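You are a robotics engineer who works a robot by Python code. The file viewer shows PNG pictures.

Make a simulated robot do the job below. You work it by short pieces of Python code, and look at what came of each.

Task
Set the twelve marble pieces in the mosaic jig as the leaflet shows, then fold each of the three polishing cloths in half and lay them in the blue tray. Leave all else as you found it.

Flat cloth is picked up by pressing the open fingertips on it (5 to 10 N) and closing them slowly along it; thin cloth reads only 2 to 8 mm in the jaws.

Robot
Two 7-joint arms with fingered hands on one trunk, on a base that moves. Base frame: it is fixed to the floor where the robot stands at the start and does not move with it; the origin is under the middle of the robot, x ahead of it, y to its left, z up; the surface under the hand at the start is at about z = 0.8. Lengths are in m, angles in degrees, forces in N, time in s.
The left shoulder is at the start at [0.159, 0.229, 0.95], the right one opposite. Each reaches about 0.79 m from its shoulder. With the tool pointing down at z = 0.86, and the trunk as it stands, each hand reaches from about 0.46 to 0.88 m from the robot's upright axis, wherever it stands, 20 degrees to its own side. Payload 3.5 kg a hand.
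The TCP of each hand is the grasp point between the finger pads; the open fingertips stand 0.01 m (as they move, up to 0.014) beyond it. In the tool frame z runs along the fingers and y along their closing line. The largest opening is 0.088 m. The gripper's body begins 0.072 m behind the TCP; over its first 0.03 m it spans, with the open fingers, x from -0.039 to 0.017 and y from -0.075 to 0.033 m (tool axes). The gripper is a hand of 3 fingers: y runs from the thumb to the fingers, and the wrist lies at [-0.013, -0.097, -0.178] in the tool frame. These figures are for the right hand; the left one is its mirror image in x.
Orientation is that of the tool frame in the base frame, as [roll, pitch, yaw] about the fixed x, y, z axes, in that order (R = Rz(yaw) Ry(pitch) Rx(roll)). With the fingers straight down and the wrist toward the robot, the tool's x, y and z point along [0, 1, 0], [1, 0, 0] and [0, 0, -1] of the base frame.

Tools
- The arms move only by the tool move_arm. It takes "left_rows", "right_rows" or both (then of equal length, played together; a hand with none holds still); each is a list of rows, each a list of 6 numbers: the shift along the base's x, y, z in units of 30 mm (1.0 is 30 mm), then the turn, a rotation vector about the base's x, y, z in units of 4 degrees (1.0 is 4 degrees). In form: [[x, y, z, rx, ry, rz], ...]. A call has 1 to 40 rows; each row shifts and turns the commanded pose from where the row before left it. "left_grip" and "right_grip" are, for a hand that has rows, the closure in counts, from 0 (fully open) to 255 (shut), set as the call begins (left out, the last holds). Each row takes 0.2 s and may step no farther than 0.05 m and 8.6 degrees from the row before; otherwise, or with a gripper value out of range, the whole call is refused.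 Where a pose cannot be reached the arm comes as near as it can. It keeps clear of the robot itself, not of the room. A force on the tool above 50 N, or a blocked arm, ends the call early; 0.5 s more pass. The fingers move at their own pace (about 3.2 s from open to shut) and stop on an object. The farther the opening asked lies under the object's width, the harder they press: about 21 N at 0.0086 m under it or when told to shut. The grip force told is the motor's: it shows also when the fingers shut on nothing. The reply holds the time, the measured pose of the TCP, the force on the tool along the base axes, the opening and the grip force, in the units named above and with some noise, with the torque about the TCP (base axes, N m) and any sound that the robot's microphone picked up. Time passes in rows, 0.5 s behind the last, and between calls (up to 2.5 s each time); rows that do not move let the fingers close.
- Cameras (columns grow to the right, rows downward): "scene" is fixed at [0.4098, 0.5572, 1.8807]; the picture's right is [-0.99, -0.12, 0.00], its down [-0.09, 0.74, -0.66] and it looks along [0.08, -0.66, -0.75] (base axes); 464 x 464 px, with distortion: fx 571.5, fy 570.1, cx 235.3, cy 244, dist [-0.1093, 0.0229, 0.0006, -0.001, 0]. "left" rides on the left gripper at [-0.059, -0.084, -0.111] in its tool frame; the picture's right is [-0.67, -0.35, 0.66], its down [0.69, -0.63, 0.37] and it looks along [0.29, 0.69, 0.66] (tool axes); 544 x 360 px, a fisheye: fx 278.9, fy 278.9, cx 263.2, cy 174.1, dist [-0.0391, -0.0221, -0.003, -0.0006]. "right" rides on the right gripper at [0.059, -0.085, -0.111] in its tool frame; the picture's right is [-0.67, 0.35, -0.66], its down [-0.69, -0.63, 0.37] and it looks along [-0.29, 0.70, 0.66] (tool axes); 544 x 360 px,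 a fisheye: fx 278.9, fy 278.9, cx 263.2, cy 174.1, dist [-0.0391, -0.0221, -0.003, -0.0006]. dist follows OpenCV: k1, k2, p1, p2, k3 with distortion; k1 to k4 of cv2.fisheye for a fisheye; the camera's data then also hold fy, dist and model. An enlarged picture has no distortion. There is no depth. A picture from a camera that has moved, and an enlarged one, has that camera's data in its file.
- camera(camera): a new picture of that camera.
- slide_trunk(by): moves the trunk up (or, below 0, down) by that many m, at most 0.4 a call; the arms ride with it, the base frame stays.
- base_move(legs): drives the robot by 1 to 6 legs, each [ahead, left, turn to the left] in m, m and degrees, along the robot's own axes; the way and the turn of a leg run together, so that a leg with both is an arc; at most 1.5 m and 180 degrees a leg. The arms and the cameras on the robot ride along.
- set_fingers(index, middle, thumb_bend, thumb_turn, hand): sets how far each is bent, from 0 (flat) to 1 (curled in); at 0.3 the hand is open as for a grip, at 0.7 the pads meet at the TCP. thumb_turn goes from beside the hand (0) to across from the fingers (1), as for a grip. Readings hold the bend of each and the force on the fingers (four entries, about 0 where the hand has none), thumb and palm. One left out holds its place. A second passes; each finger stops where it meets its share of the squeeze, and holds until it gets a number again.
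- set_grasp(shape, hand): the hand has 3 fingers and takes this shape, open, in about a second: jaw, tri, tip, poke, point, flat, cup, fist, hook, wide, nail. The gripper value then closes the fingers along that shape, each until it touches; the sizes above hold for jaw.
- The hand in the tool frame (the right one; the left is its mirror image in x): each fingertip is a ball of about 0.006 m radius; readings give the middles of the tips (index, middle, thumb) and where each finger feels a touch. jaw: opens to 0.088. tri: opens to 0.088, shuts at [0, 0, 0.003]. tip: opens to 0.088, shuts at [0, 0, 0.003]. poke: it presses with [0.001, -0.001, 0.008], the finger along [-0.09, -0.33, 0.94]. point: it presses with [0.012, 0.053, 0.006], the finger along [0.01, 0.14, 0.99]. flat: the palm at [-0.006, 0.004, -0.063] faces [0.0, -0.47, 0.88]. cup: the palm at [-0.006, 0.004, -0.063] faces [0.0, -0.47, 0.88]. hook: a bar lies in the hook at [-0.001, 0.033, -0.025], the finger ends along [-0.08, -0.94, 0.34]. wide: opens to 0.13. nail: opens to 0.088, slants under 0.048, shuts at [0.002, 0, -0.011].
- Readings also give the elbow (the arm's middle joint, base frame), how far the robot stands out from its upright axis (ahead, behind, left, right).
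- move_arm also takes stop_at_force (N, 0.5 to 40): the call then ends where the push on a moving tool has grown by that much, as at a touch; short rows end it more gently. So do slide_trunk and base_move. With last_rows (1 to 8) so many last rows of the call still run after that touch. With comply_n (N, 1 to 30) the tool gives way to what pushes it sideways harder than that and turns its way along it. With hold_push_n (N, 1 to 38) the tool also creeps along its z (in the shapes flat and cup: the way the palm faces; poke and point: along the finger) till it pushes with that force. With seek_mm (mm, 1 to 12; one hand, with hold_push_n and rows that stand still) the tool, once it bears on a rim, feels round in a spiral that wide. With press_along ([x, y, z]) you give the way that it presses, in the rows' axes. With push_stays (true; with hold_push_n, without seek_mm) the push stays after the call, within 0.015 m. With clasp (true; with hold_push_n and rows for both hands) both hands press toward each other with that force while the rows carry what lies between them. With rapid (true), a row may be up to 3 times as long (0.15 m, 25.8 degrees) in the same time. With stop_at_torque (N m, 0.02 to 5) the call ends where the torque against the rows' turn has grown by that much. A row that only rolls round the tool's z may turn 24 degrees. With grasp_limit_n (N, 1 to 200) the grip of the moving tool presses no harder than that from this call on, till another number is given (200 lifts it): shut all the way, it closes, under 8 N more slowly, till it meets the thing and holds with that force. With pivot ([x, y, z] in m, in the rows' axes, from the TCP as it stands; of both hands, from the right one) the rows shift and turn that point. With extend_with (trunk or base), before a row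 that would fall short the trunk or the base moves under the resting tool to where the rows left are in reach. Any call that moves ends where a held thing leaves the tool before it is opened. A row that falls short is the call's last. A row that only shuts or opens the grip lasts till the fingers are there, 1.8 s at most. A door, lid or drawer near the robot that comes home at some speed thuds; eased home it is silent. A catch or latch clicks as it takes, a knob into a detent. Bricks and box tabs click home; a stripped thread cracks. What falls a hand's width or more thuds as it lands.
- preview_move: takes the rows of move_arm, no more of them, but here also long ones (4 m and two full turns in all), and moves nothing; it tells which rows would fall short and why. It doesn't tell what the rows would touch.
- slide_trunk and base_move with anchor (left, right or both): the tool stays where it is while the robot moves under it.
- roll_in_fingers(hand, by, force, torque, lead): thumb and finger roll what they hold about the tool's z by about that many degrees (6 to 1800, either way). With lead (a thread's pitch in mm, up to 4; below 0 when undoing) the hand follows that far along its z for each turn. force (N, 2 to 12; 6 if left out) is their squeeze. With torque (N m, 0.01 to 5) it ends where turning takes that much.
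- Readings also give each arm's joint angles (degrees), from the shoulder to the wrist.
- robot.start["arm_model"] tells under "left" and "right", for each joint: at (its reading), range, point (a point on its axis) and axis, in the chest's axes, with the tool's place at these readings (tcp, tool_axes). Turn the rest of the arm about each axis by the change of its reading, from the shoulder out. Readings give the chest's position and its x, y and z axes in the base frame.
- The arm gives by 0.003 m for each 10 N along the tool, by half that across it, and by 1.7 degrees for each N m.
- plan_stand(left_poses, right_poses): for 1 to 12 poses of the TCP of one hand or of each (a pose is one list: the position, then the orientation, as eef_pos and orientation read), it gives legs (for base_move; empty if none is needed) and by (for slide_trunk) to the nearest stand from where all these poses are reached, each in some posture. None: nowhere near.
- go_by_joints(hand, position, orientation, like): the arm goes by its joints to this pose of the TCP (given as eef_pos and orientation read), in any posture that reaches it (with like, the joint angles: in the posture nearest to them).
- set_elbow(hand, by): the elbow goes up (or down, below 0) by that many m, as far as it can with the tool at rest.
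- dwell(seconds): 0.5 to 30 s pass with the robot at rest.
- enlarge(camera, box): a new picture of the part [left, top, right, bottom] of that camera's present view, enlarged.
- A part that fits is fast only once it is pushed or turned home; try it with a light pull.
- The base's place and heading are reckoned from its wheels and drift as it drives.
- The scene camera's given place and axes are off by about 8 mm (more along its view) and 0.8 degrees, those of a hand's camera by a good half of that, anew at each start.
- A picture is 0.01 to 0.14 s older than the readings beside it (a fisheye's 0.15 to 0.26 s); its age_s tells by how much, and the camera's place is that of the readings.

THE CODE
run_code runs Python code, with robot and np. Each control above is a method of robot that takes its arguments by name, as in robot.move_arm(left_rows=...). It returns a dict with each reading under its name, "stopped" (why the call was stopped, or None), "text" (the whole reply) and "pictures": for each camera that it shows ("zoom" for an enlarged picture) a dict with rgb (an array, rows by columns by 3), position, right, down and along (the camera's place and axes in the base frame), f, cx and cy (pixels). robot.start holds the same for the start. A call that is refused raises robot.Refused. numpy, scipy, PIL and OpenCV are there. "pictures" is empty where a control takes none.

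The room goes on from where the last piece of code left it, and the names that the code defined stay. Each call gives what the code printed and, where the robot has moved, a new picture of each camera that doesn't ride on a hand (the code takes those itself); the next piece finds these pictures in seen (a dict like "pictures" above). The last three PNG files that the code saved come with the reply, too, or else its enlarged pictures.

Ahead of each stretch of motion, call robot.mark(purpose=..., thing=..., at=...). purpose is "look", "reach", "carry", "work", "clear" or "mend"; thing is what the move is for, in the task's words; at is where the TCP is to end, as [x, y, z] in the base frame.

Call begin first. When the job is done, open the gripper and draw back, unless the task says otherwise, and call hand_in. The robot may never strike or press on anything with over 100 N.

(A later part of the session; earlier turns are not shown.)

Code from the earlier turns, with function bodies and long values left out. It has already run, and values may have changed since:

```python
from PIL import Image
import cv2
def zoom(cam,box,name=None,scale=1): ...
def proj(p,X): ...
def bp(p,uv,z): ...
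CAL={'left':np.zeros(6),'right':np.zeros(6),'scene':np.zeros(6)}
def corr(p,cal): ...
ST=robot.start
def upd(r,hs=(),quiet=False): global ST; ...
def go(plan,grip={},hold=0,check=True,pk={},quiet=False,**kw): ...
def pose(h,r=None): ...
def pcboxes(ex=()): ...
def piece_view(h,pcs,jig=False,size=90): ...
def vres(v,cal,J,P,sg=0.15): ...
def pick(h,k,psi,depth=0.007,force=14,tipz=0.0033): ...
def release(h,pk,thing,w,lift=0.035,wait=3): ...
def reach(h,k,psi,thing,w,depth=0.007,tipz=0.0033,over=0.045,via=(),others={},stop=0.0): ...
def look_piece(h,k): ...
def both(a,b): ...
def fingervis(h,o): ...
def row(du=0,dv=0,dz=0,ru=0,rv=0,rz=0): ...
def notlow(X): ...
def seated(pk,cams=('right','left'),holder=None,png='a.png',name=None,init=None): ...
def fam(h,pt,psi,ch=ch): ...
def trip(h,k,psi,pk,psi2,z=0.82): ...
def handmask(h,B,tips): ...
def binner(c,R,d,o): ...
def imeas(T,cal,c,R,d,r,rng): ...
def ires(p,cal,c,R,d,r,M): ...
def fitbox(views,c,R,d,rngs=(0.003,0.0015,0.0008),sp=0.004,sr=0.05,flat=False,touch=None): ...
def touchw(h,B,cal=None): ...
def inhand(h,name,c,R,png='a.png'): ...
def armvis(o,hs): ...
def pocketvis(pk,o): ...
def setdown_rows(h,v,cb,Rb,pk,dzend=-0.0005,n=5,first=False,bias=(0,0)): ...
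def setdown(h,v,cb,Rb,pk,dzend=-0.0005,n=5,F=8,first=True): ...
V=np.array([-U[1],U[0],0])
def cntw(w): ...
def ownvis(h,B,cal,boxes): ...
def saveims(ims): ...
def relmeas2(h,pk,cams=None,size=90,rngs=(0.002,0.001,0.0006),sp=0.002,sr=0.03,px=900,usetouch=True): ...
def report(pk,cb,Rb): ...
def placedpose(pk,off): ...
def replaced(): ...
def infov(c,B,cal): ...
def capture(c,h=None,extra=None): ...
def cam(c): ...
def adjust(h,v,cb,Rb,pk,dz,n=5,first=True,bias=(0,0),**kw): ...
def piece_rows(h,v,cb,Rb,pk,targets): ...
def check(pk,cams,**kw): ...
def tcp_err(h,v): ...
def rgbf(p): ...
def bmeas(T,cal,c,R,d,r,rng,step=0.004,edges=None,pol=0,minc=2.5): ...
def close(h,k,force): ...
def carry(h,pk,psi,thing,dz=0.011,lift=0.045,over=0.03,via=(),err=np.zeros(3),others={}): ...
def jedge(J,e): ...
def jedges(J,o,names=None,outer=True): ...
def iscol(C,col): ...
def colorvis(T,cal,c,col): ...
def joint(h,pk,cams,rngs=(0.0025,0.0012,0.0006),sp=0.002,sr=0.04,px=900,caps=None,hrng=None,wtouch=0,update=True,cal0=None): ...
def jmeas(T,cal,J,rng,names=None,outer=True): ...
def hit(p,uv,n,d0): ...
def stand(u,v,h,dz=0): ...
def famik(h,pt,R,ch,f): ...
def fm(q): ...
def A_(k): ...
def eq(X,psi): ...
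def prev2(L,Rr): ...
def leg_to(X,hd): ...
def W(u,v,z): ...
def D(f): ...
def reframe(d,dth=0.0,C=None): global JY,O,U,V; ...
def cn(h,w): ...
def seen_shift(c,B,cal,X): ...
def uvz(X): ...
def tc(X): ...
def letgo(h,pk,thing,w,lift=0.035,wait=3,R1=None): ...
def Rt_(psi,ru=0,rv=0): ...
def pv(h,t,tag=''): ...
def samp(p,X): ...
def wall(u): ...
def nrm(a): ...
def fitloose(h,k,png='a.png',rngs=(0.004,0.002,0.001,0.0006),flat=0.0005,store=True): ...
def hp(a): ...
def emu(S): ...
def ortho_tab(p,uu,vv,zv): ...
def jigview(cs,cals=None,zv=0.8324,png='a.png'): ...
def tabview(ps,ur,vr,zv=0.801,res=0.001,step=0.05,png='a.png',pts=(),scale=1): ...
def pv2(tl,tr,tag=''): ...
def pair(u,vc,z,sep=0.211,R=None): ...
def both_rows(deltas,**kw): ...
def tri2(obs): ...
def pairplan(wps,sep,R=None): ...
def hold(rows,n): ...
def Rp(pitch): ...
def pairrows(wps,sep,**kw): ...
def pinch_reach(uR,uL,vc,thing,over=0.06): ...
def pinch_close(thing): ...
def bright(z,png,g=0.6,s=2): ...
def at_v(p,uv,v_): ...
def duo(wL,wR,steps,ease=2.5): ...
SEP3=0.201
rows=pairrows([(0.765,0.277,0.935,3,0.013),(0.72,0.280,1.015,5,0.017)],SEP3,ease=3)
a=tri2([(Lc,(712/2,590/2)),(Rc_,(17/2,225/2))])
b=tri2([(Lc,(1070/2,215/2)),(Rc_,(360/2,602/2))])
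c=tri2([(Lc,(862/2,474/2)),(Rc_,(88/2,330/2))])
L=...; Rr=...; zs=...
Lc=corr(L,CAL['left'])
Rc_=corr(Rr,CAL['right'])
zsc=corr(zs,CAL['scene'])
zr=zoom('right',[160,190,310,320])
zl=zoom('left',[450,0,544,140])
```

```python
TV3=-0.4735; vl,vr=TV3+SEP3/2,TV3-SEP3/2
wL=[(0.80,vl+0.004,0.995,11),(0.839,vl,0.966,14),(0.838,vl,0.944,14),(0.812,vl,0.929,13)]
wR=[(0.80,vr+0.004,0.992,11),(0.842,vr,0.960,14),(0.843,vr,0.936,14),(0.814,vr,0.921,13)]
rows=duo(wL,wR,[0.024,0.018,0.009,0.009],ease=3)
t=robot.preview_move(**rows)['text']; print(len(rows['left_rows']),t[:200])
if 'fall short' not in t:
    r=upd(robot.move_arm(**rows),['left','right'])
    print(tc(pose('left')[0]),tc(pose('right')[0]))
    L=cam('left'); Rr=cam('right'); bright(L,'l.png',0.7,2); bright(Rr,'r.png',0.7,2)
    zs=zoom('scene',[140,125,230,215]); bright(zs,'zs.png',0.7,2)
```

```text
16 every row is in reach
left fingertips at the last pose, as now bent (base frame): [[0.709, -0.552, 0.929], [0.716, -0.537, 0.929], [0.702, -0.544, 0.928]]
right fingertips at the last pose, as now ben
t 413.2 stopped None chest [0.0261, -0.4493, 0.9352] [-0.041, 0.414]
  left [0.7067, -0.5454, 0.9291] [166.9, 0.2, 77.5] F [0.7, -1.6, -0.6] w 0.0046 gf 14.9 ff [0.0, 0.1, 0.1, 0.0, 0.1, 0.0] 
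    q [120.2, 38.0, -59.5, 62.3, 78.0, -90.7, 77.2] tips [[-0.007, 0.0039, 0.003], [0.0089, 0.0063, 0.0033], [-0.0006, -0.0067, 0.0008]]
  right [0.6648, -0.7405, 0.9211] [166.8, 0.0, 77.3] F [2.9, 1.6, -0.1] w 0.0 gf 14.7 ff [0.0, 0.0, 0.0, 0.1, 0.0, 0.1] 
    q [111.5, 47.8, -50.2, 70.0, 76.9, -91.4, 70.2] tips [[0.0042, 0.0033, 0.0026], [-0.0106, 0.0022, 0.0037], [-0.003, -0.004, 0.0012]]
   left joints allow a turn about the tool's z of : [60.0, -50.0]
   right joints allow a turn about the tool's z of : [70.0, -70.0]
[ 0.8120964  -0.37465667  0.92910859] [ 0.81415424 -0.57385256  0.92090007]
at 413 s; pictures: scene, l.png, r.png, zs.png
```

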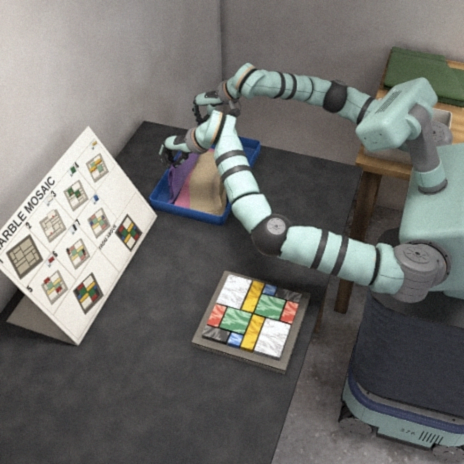

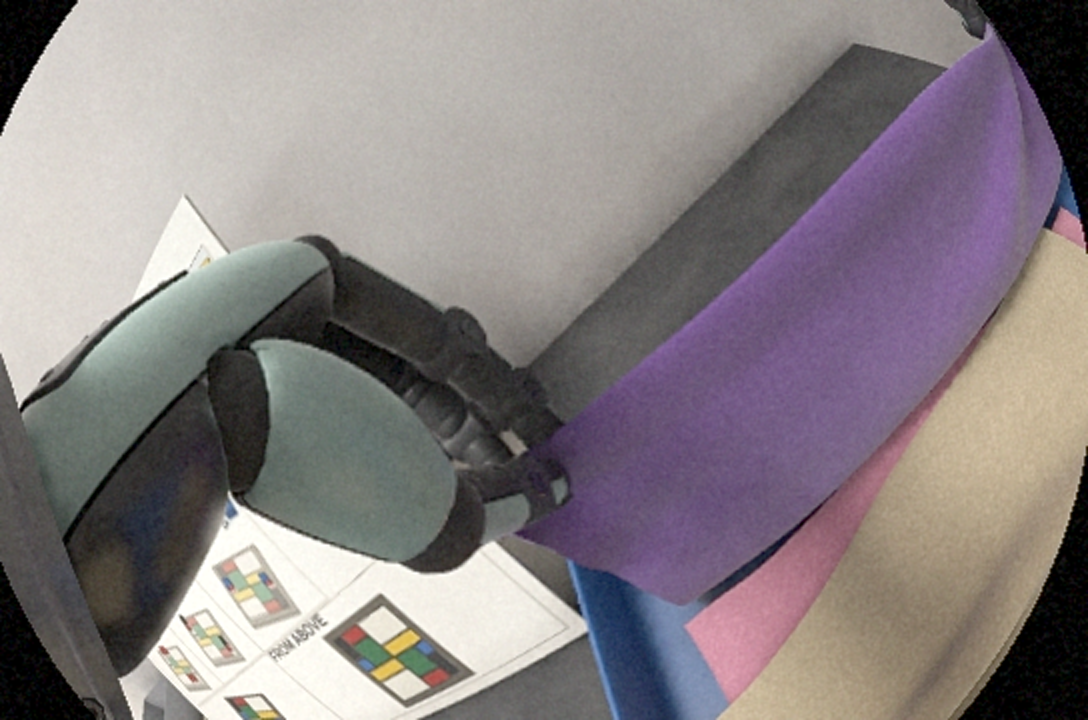

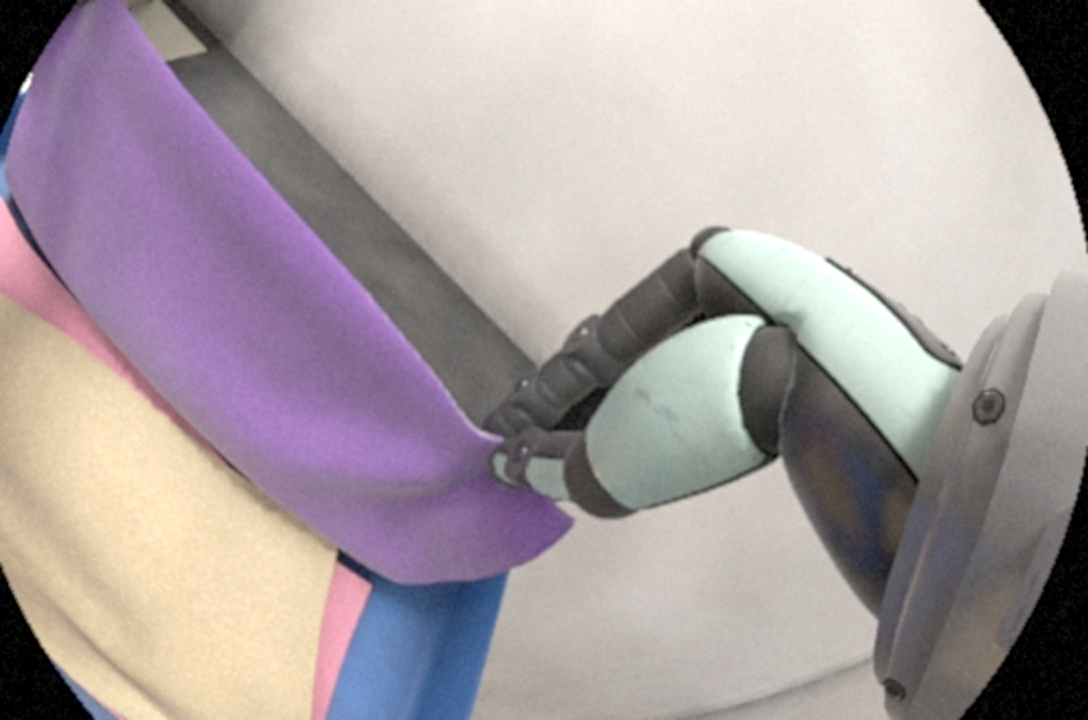

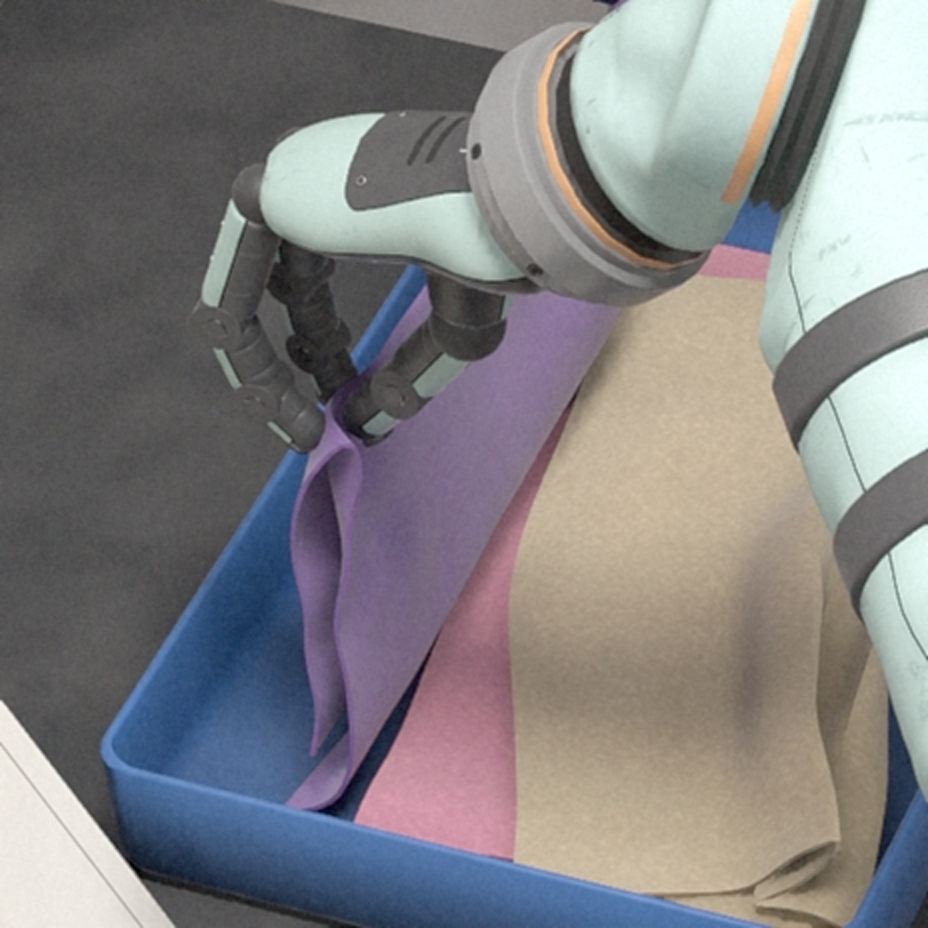

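```python
zsc=corr(zs,CAL['scene']); zsc['position']=np.array(zsc['position'])-0.004*V
for nm,uv in dict(hemL=(288,805),hem2=(347,735),belly=(335,800)).items(): print(nm,tc(bp(zsc,np.array([uv])/2,0.8045)[0]).round(4))
for v_ in (-0.34,-0.35,-0.36): print('far hem',at_v(zsc,np.array((312,757))/2,v_))
print('check tcp',(proj(zsc,pose('left')[0])*2).round())
Lc=corr(L,CAL['left']); Rc_=corr(Rr,CAL['right'])
tabview([Lc,Rc_,zsc],(0.70,0.89),(-0.66,-0.28),0.806,png='t.png',scale=1.4,step=0.02)
zs2=zoom('scene',[160,185,185,210]); bright(zs2,'zs.png',0.7,1.5)
```

```text
hemL [ 0.8287 -0.3455  0.8045]
hem2 [ 0.8246 -0.3752  0.8045]
belly [ 0.8177 -0.3512  0.8045]
far hem [ 0.8167 -0.34    0.8309]
far hem [ 0.8222 -0.35    0.8201]
far hem [ 0.8277 -0.36    0.8092]
check tcp [348. 389.]
at 413 s; pictures: t.png, zs.png
```

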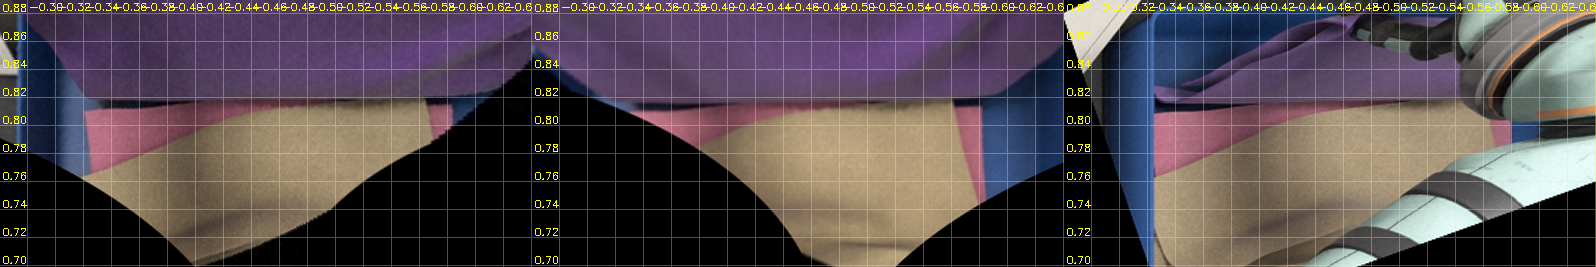

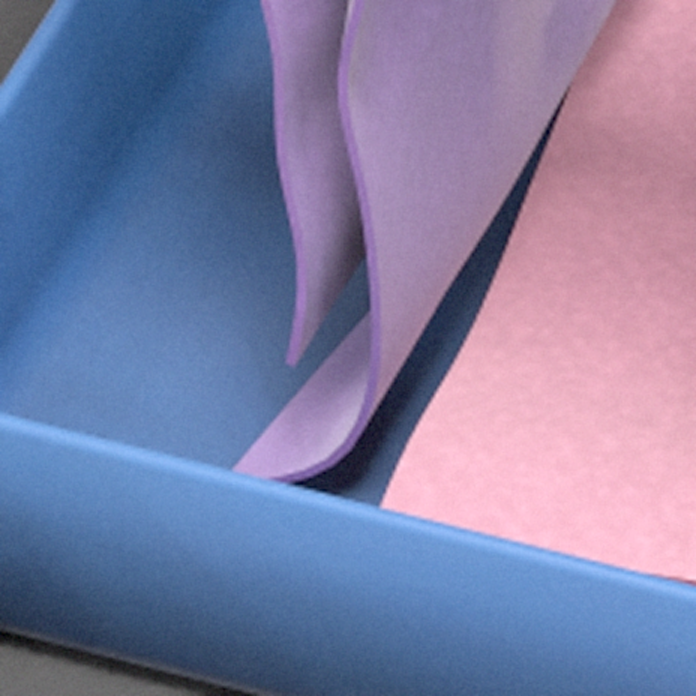

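```python
wL=[(0.823,vl,0.910,13),(0.780,vl,0.877,11),(0.727,vl,0.839,7)]
wR=[(0.826,vr,0.906,13),(0.780,vr,0.875,11),(0.725,vr,0.837,7)]
rows=hold(duo(wL,wR,[0.009,0.012,0.012],ease=2),1)
t=robot.preview_move(**rows)['text']; print(len(rows['left_rows']),t[:200])
if 'fall short' not in t:
    r=upd(robot.move_arm(**rows),['left','right'])
    print(tc(pose('left')[0]),tc(pose('right')[0]))
    L=cam('left'); Rr=cam('right'); bright(L,'l.png',0.7,2); bright(Rr,'r.png',0.7,2)
    zs=zoom('scene',[150,130,245,225]); bright(zs,'zs.png',0.7,2)
```

```text
16 every row is in reach
left fingertips at the last pose, as now bent (base frame): [[0.626, -0.532, 0.838], [0.632, -0.517, 0.837], [0.618, -0.524, 0.838]]
right fingertips at the last pose, as now ben
t 416.5 stopped None chest [0.0257, -0.4493, 0.9353] [-0.041, 0.414]
  left [0.623, -0.5252, 0.839] [172.8, -0.2, 77.2] F [-0.2, -3.7, -1.7] w 0.0045 gf 14.9 ff [0.1, 0.1, 0.0, 0.0, 0.0, 0.0] 
    q [111.3, 47.3, -63.9, 91.0, 82.8, -99.7, 98.4] tips [[-0.007, 0.0039, 0.003], [0.0089, 0.0063, 0.0033], [-0.0006, -0.0067, 0.0008]]
  right [0.5776, -0.7215, 0.8377] [173.0, -0.2, 77.7] F [2.9, 3.0, -1.5] w 0.0 gf 15.4 ff [0.0, 0.1, 0.0, 0.1, 0.0, 0.1] 
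    q [100.9, 58.1, -53.0, 97.5, 82.6, -98.5, 88.9] tips [[0.0042, 0.0033, 0.0026], [-0.0106, 0.0022, 0.0037], [-0.003, -0.004, 0.0012]]
   left joints allow a turn about the tool's z of : [120.0, -90.0]
   right joints allow a turn about the tool's z of : [100.0, -120.0]
[ 0.72592686 -0.37334669  0.83909062] [ 0.72490786 -0.57434132  0.83753246]
at 417 s; pictures: scene, l.png, r.png, zs.png
```

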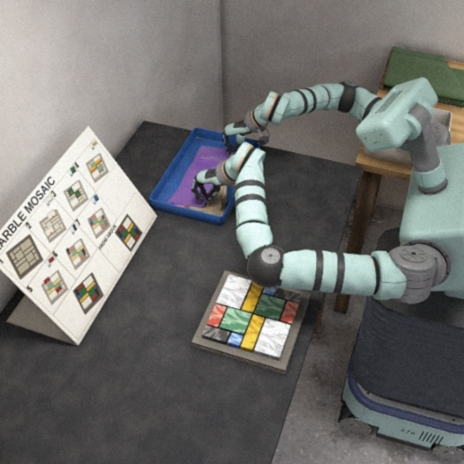

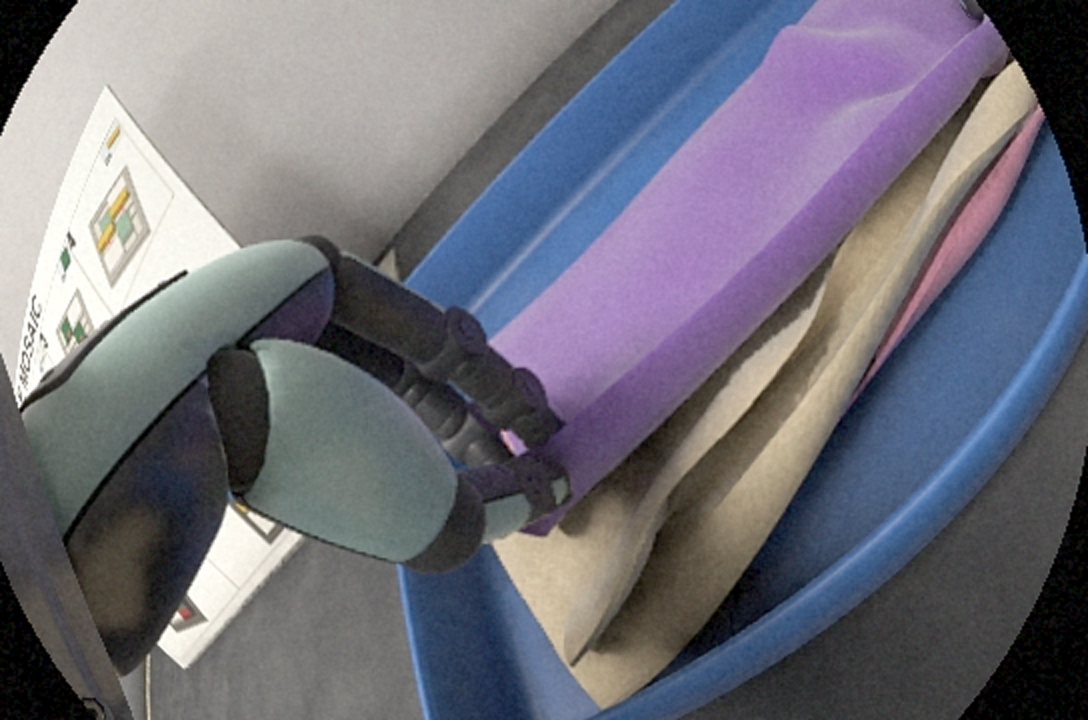

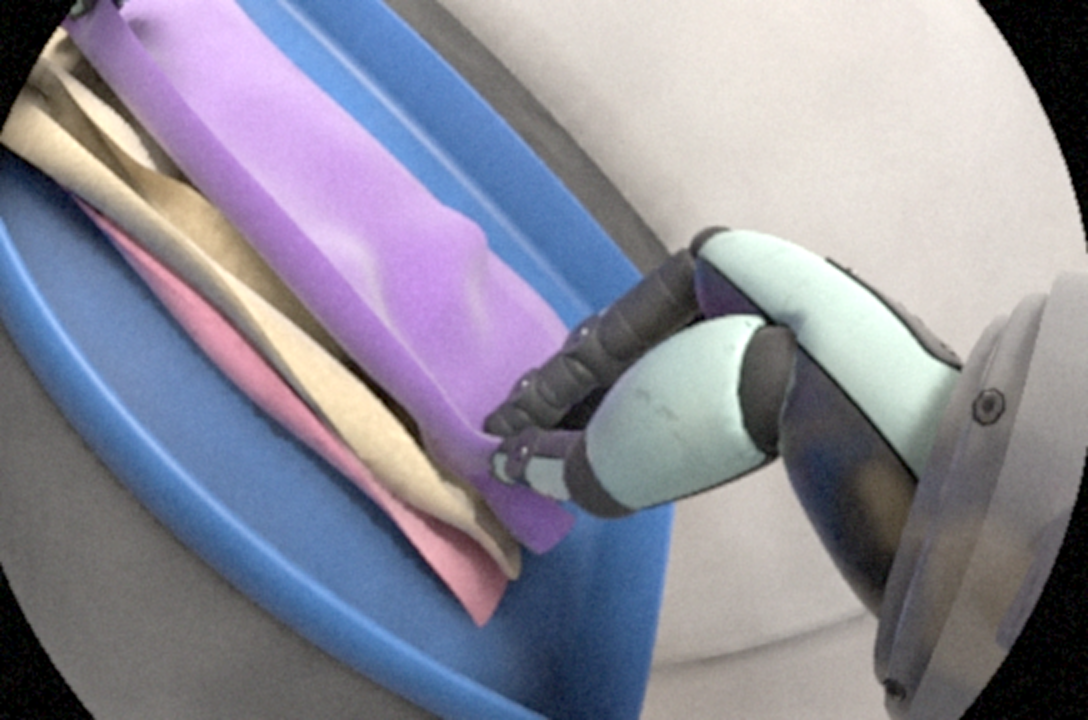

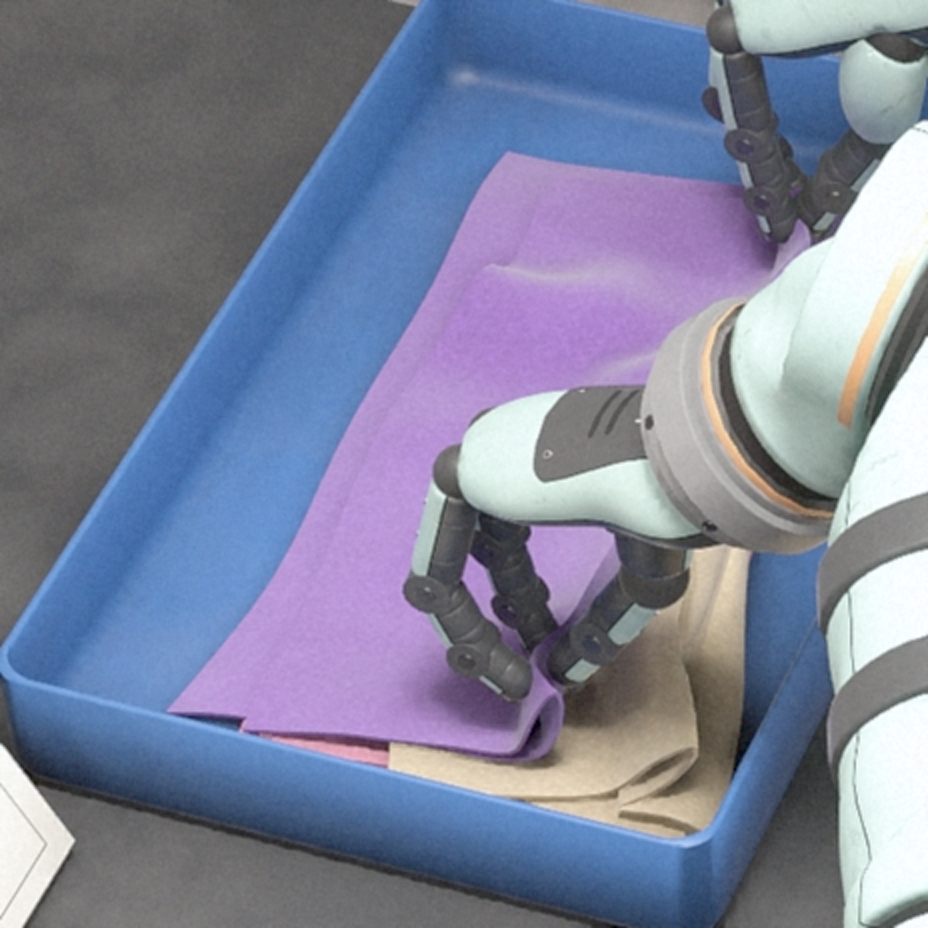

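```python
robot.mark(purpose='clear',thing='purple polishing cloth',at=W(0.715,-0.574,0.905).tolist())
rl=[row(-2,0,-1.5),row(-3,0,-1.5),row(-3,0,0),row(-1,0,0),[0]*6,[0]*6]+[row(0,0,d) for d in (3,7,12,16,16,11,5)]
r=upd(robot.move_arm(left_rows=rl,right_rows=rl,left_grip=cn('left',0.03),right_grip=cn('right',0.03)),['left','right'])
print(tc(pose('left')[0]),tc(pose('right')[0]))
L=cam('left'); Rr=cam('right'); bright(L,'l.png',0.7,2); bright(Rr,'r.png',0.7,2)
zs=zoom('scene',[150,130,255,235]); bright(zs,'zs.png',0.7,2)
```

```text
t 419.5 stopped None chest [0.0256, -0.4492, 0.9353] [-0.041, 0.414]
  left [0.6149, -0.5218, 0.9054] [172.9, -0.2, 77.3] F [0.3, 1.3, -1.3] w 0.0297 gf 0.1 ff [0.1, 0.0, 0.0, 0.0, 0.0, 0.0] 
    q [118.1, 48.3, -61.7, 89.1, 91.8, -106.2, 98.0] tips [[-0.0052, 0.0217, 0.0045], [0.0101, 0.0212, 0.0031], [-0.0003, -0.0225, 0.0019]]
  right [0.5686, -0.72, 0.9036] [173.1, 0.0, 77.8] F [2.5, -1.8, -2.2] w 0.0302 gf 0.1 ff [0.1, 0.0, 0.1, 0.1, 0.0, 0.1] 
    q [108.6, 59.1, -51.6, 95.7, 92.1, -105.8, 89.5] tips [[0.0045, 0.021, 0.0033], [-0.0087, 0.021, 0.0031], [-0.0001, -0.0212, 0.0019]]
   left joints allow a turn about the tool's z of : [110.0, -80.0]
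   right joints allow a turn about the tool's z of : [90.0, -120.0]
[ 0.71733555 -0.37169818  0.90545608] [ 0.71572365 -0.57489149  0.90338774]
at 419 s; pictures: scene, l.png, r.png, zs.png
```

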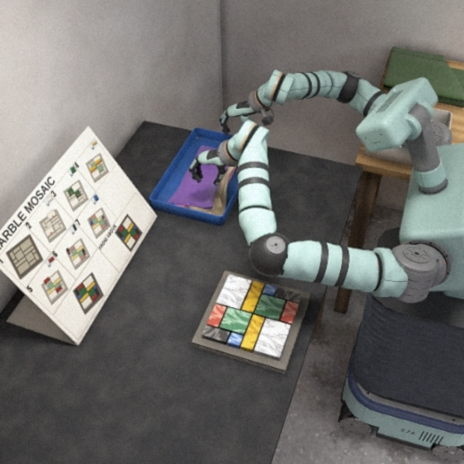

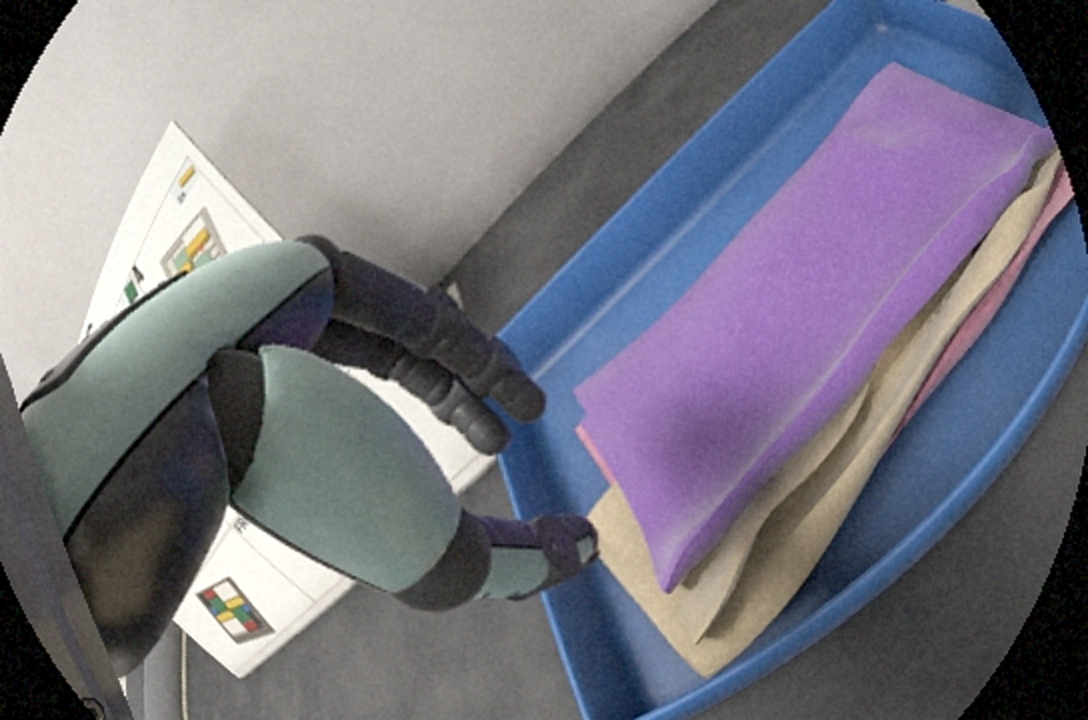

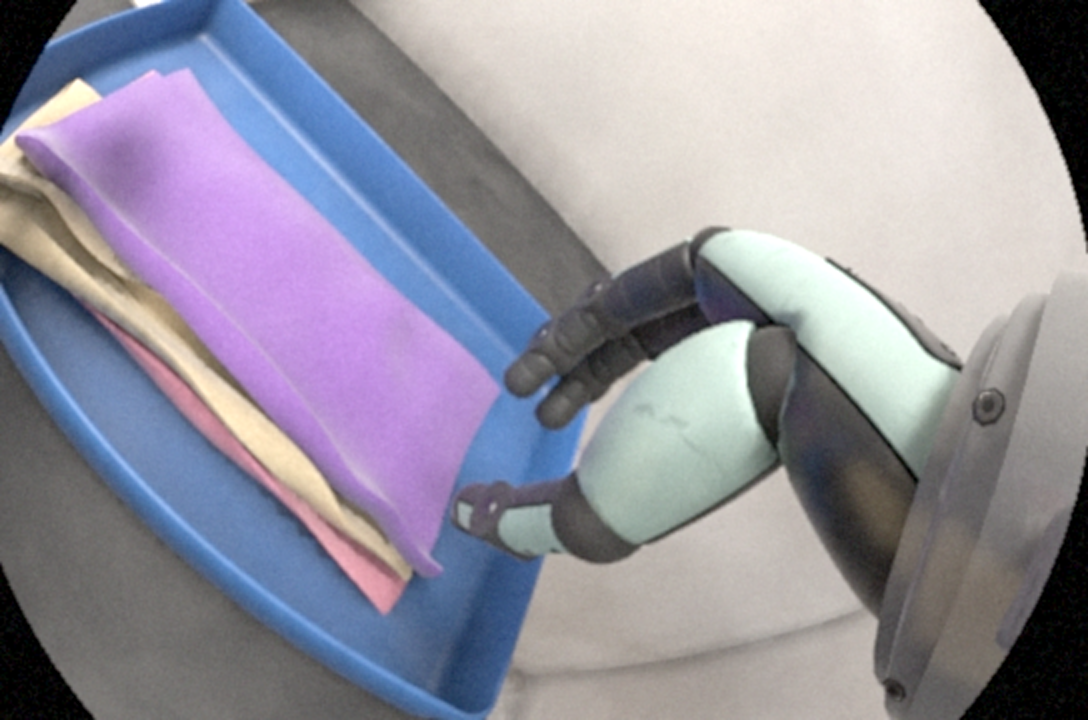

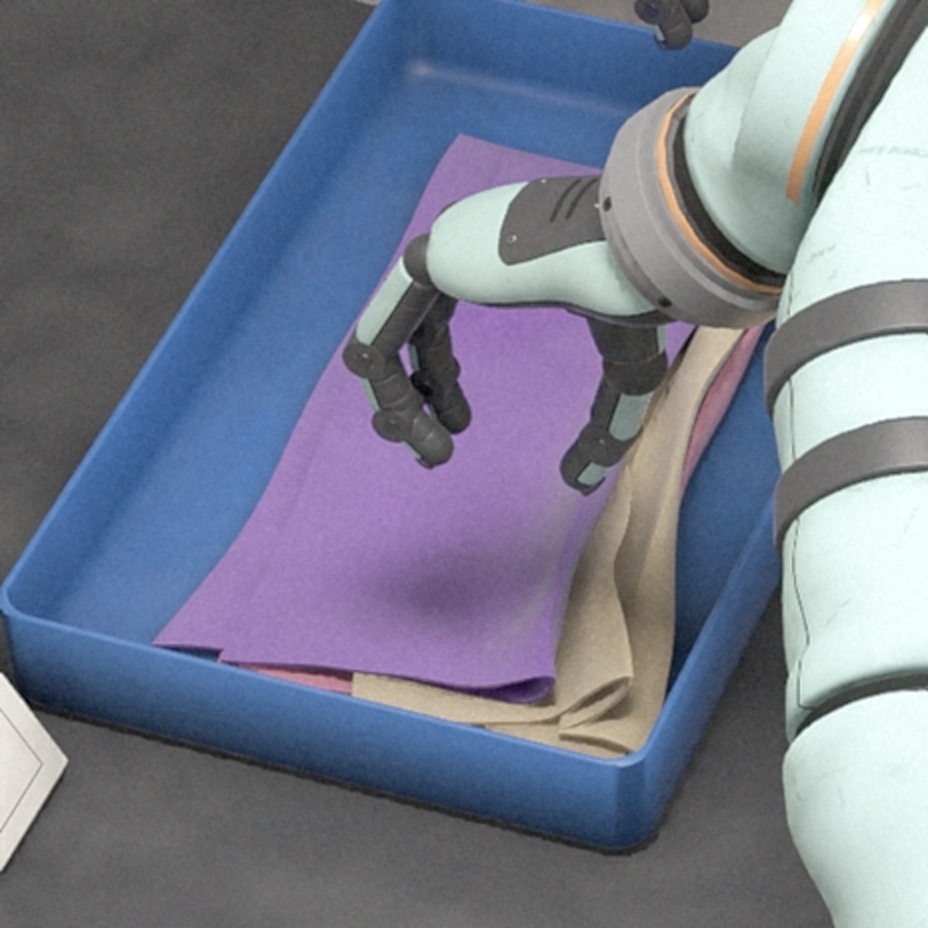

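```python
Lc=corr(L,CAL['left']); Rc_=corr(Rr,CAL['right']); zsc=corr(zs,CAL['scene']); zsc['position']=np.array(zsc['position'])-0.004*V
tabview([Lc,Rc_,zsc],(0.65,0.88),(-0.65,-0.29),0.814,png='t.png',scale=1.4)
zr=zoom('right',[110,190,270,320]); bright(zr,'zr.png',0.9,1.6)
zs2=zoom('scene',[185,185,235,225]); bright(zs2,'zs.png',0.7,1.9)
```

```text
at 419 s; pictures: t.png, zr.png, zs.png
```

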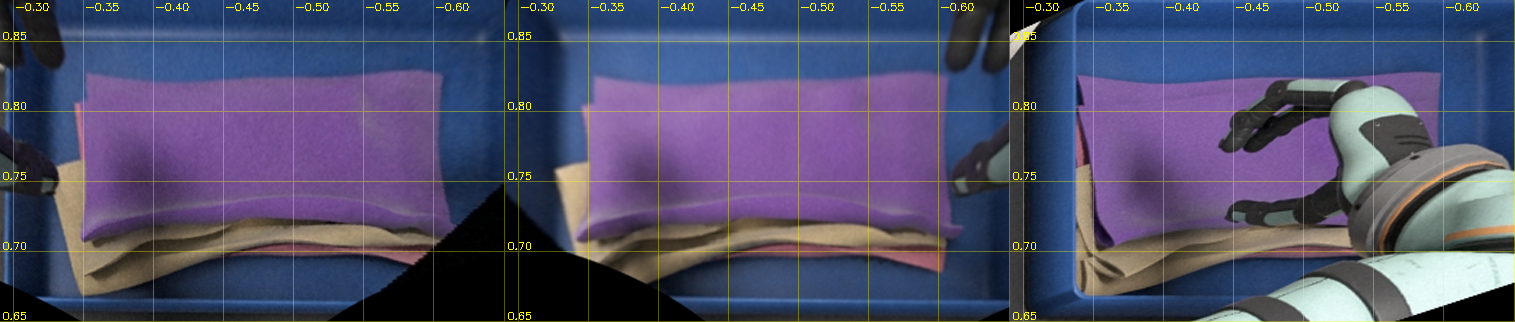

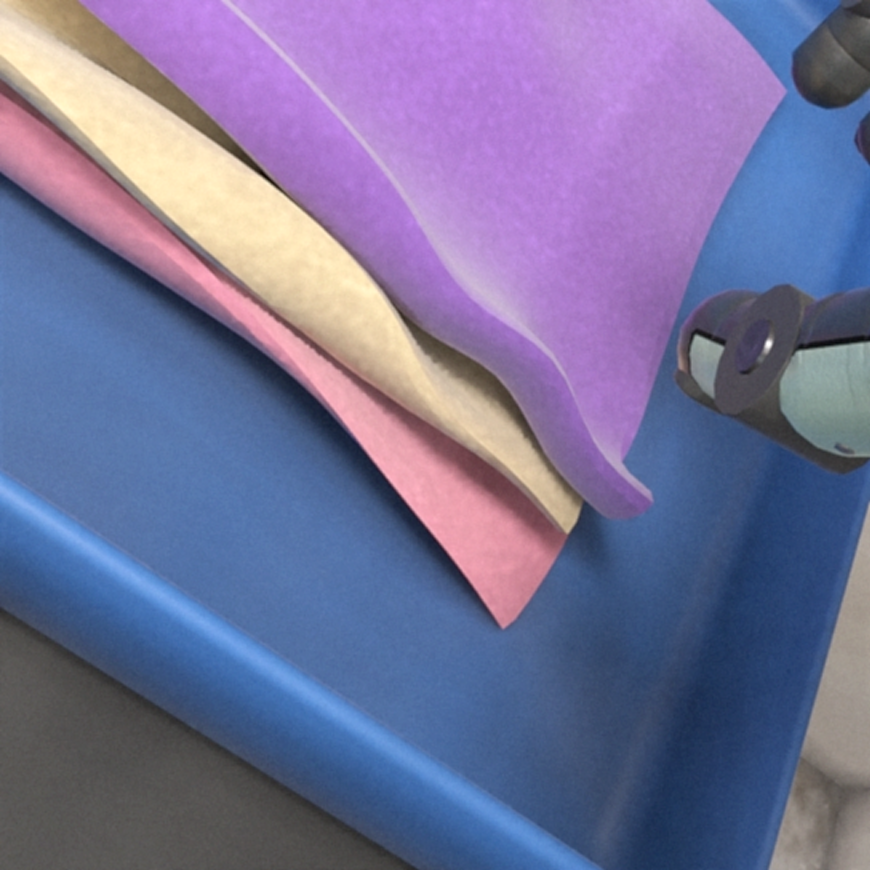

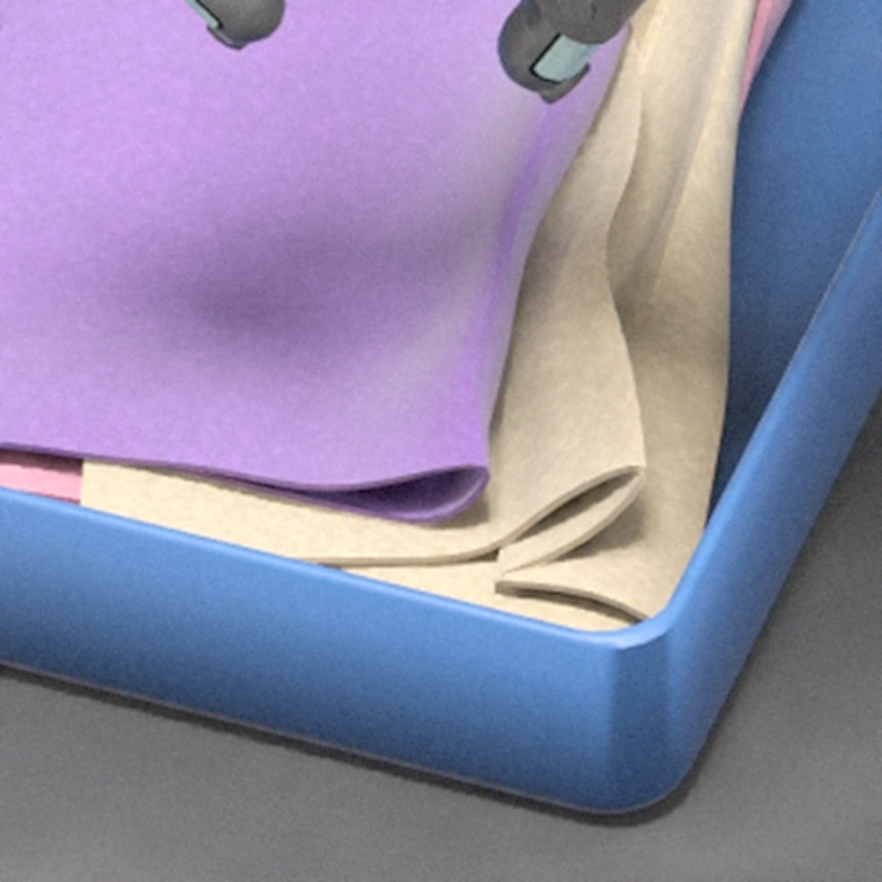

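```python
robot.mark(purpose='clear',thing='polishing cloths in the blue tray',at=W(0.53,-0.565,0.98).tolist())
plan={'left':[(W(0.66,-0.36,0.955),Rp(5),0.026),(W(0.53,-0.33,0.98),Rp(0),0.028)],'right':[(W(0.66,-0.572,0.955),Rp(5),0.026),(W(0.53,-0.565,0.98),Rp(0),0.028)]}
r=go(plan,{'left':0,'right':cntw(0.088)},hold=2,grasp_limit_n=200)
S=cam('scene'); Image.fromarray(S['rgb']).resize((928,928),Image.LANCZOS).save('s.png')
zs=zoom('scene',[145,120,265,240]); bright(zs,'zs.png',0.8,1.9)
zj=zoom('scene',[185,255,320,390]); bright(zj,'zj.png',0.9,1.9)
```

```text
t 422.2 stopped None chest [0.0248, -0.4489, 0.9353] [-0.041, 0.414]
  left [0.4411, -0.4403, 0.9799] [179.9, 0.1, 77.7] F [0.7, 0.2, -0.5] w 0.0811 gf 0.0 ff [0.1, 0.0, 0.0, 0.0, 0.1, 0.0] 
    q [138.9, 68.3, -66.4, 119.4, 132.1, -121.2, 124.1] tips [[-0.0052, 0.0499, 0.0021], [0.0095, 0.05, 0.0029], [-0.0003, -0.049, 0.0013]]
  right [0.3892, -0.6698, 0.9807] [179.9, -0.2, 77.5] F [2.1, 0.5, -0.1] w 0.0869 gf 0.1 ff [0.1, 0.0, 0.1, 0.0, 0.0, 0.0] 
    q [132.9, 73.8, -59.6, 121.5, 133.1, -123.4, 120.3] tips [[0.0056, 0.0456, 0.0042], [-0.0086, 0.0508, 0.0046], [-0.0005, -0.0499, 0.0013]]
   left_mean force : [0.48, 0.0, -0.33]
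   right_mean force : [1.78, 0.38, 0.06]
   left joints allow a turn about the tool's z of : [100.0, -50.0]
   right joints allow a turn about the tool's z of : [50.0, -90.0]
at 423 s; pictures: scene, s.png, zs.png, zj.png
```

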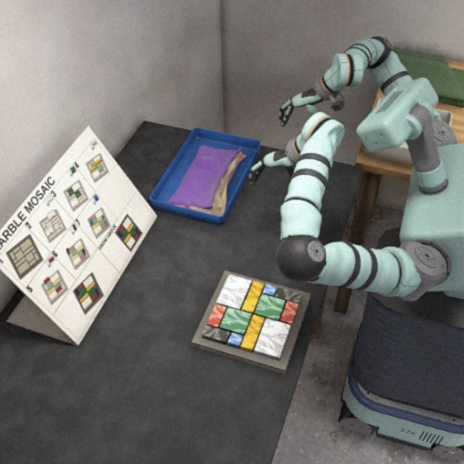

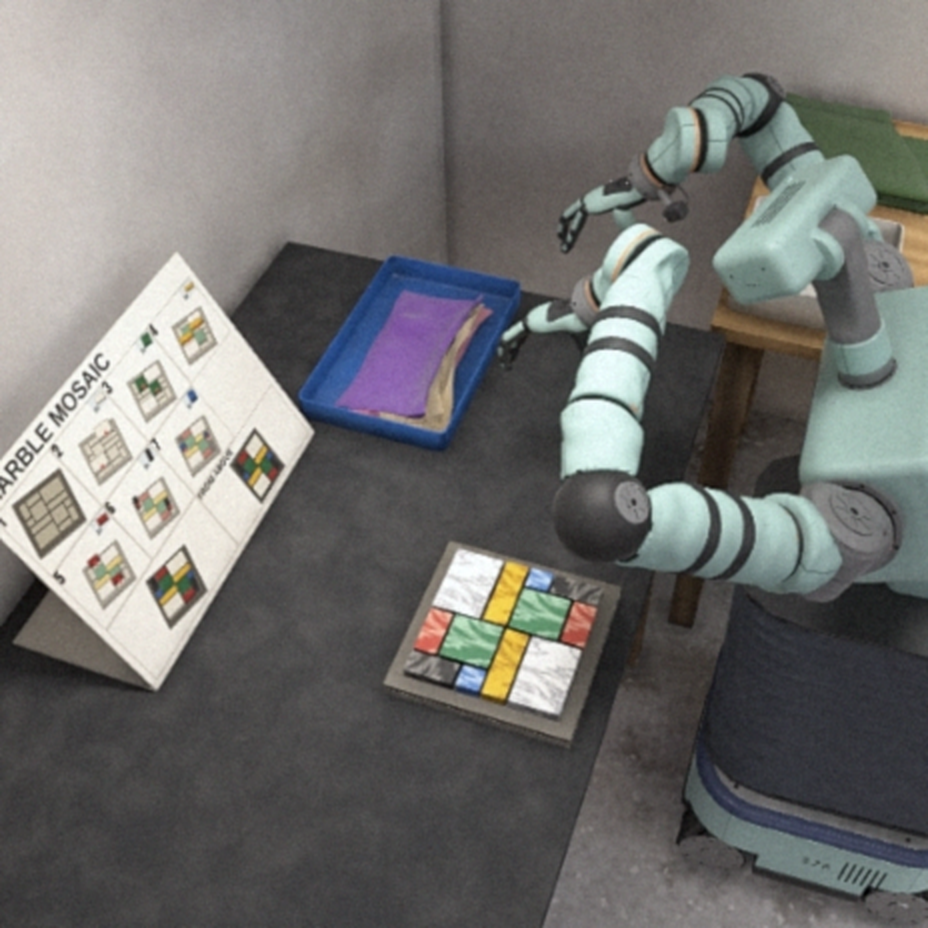

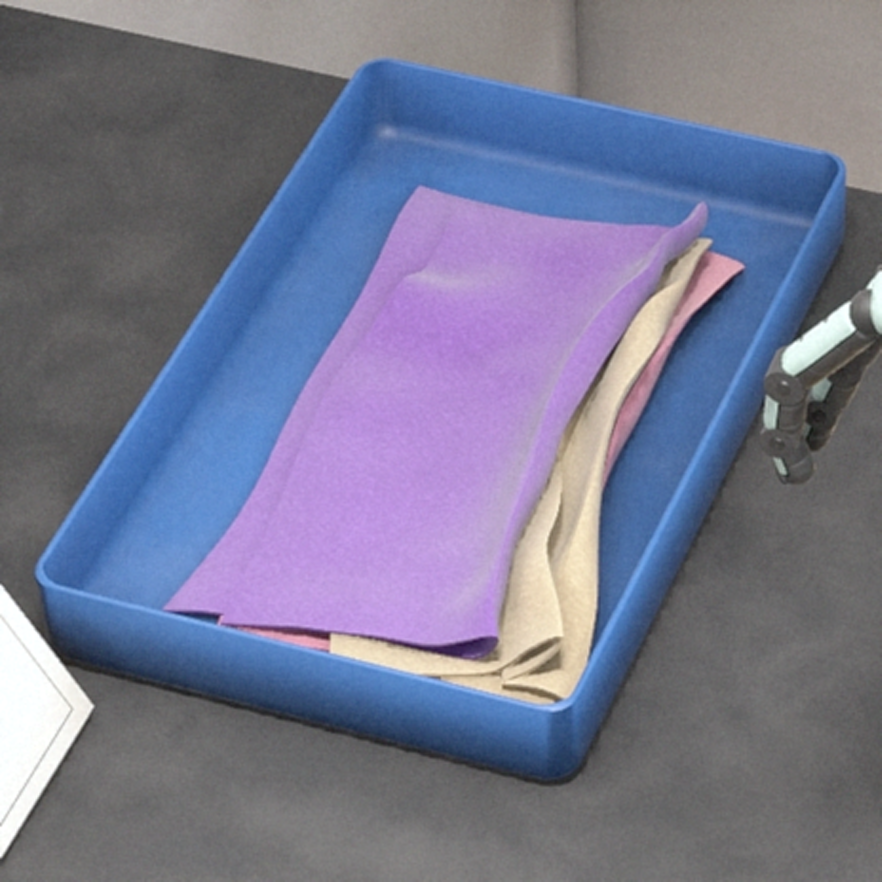

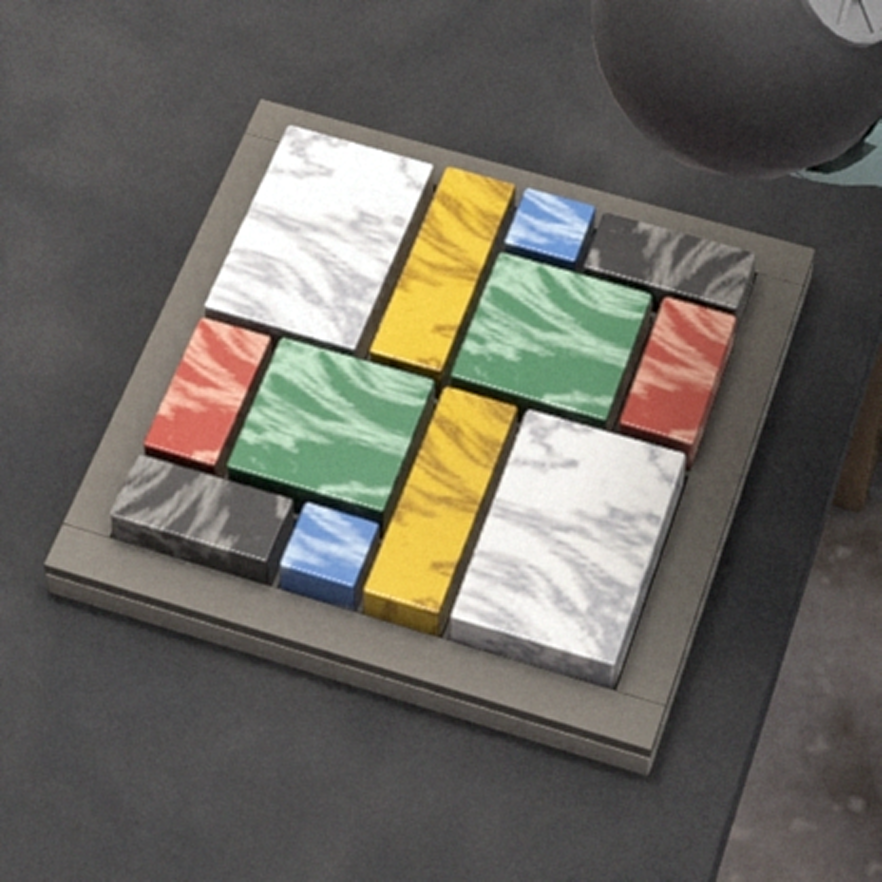

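```python
s0=robot.start['pictures']['scene']['rgb']; s1=S['rgb']
d=np.abs(cv2.GaussianBlur(s0,(3,3),0).astype(int)-cv2.GaussianBlur(s1,(3,3),0).astype(int)).max(2)
out=np.hstack([s0,s1,np.repeat(np.clip(d*3,0,255).astype(np.uint8)[...,None],3,2)])
Image.fromarray(out).resize((1740,580),Image.LANCZOS).save('cmp.png')
zl=zoom('scene',[105,205,150,255]); bright(zl,'zl.png',0.9,1.3)
```

```text
at 425 s; pictures: cmp.png, zl.png
```

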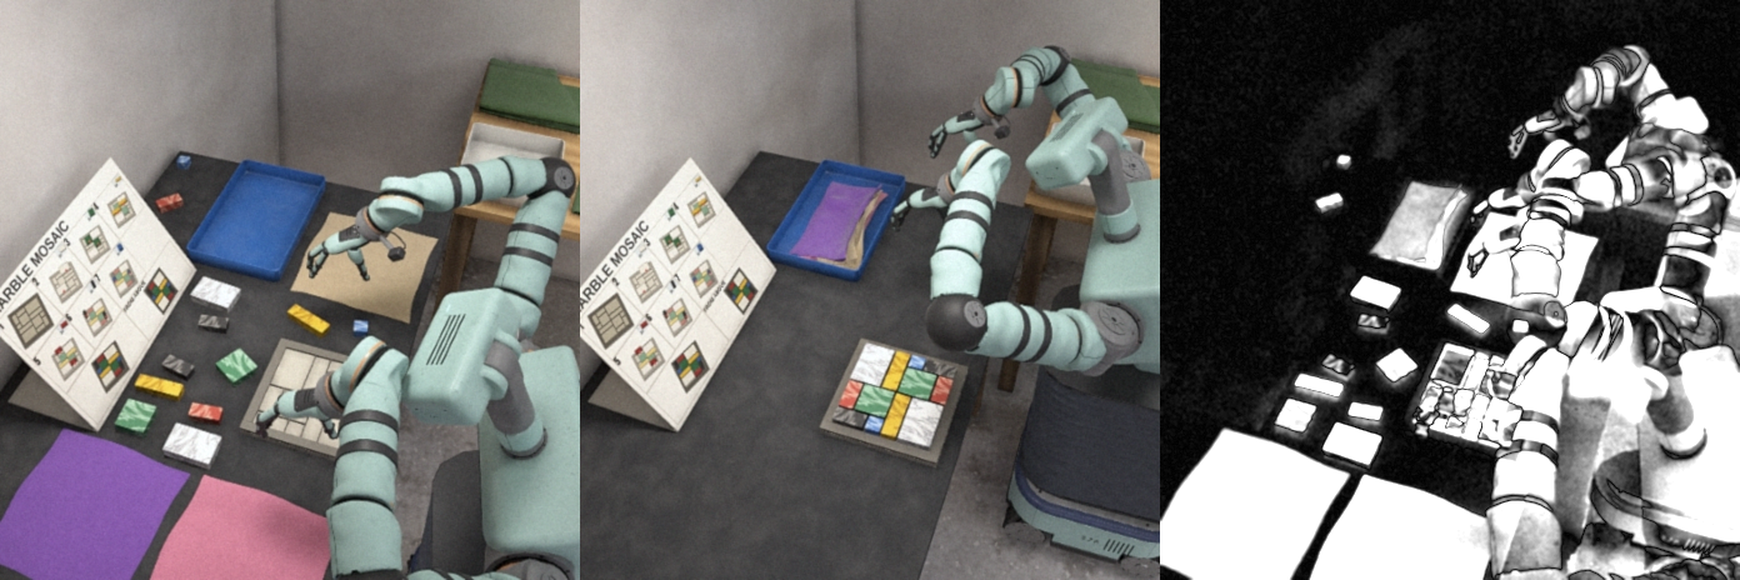

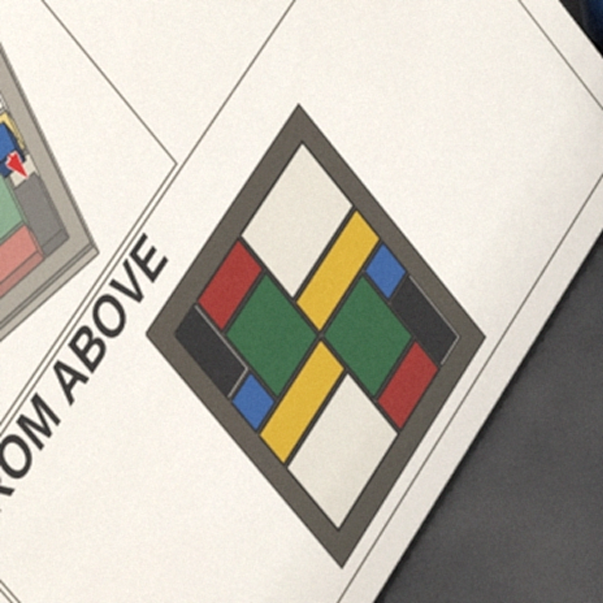

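Request:
hand_in()

```text
Handed in.
```

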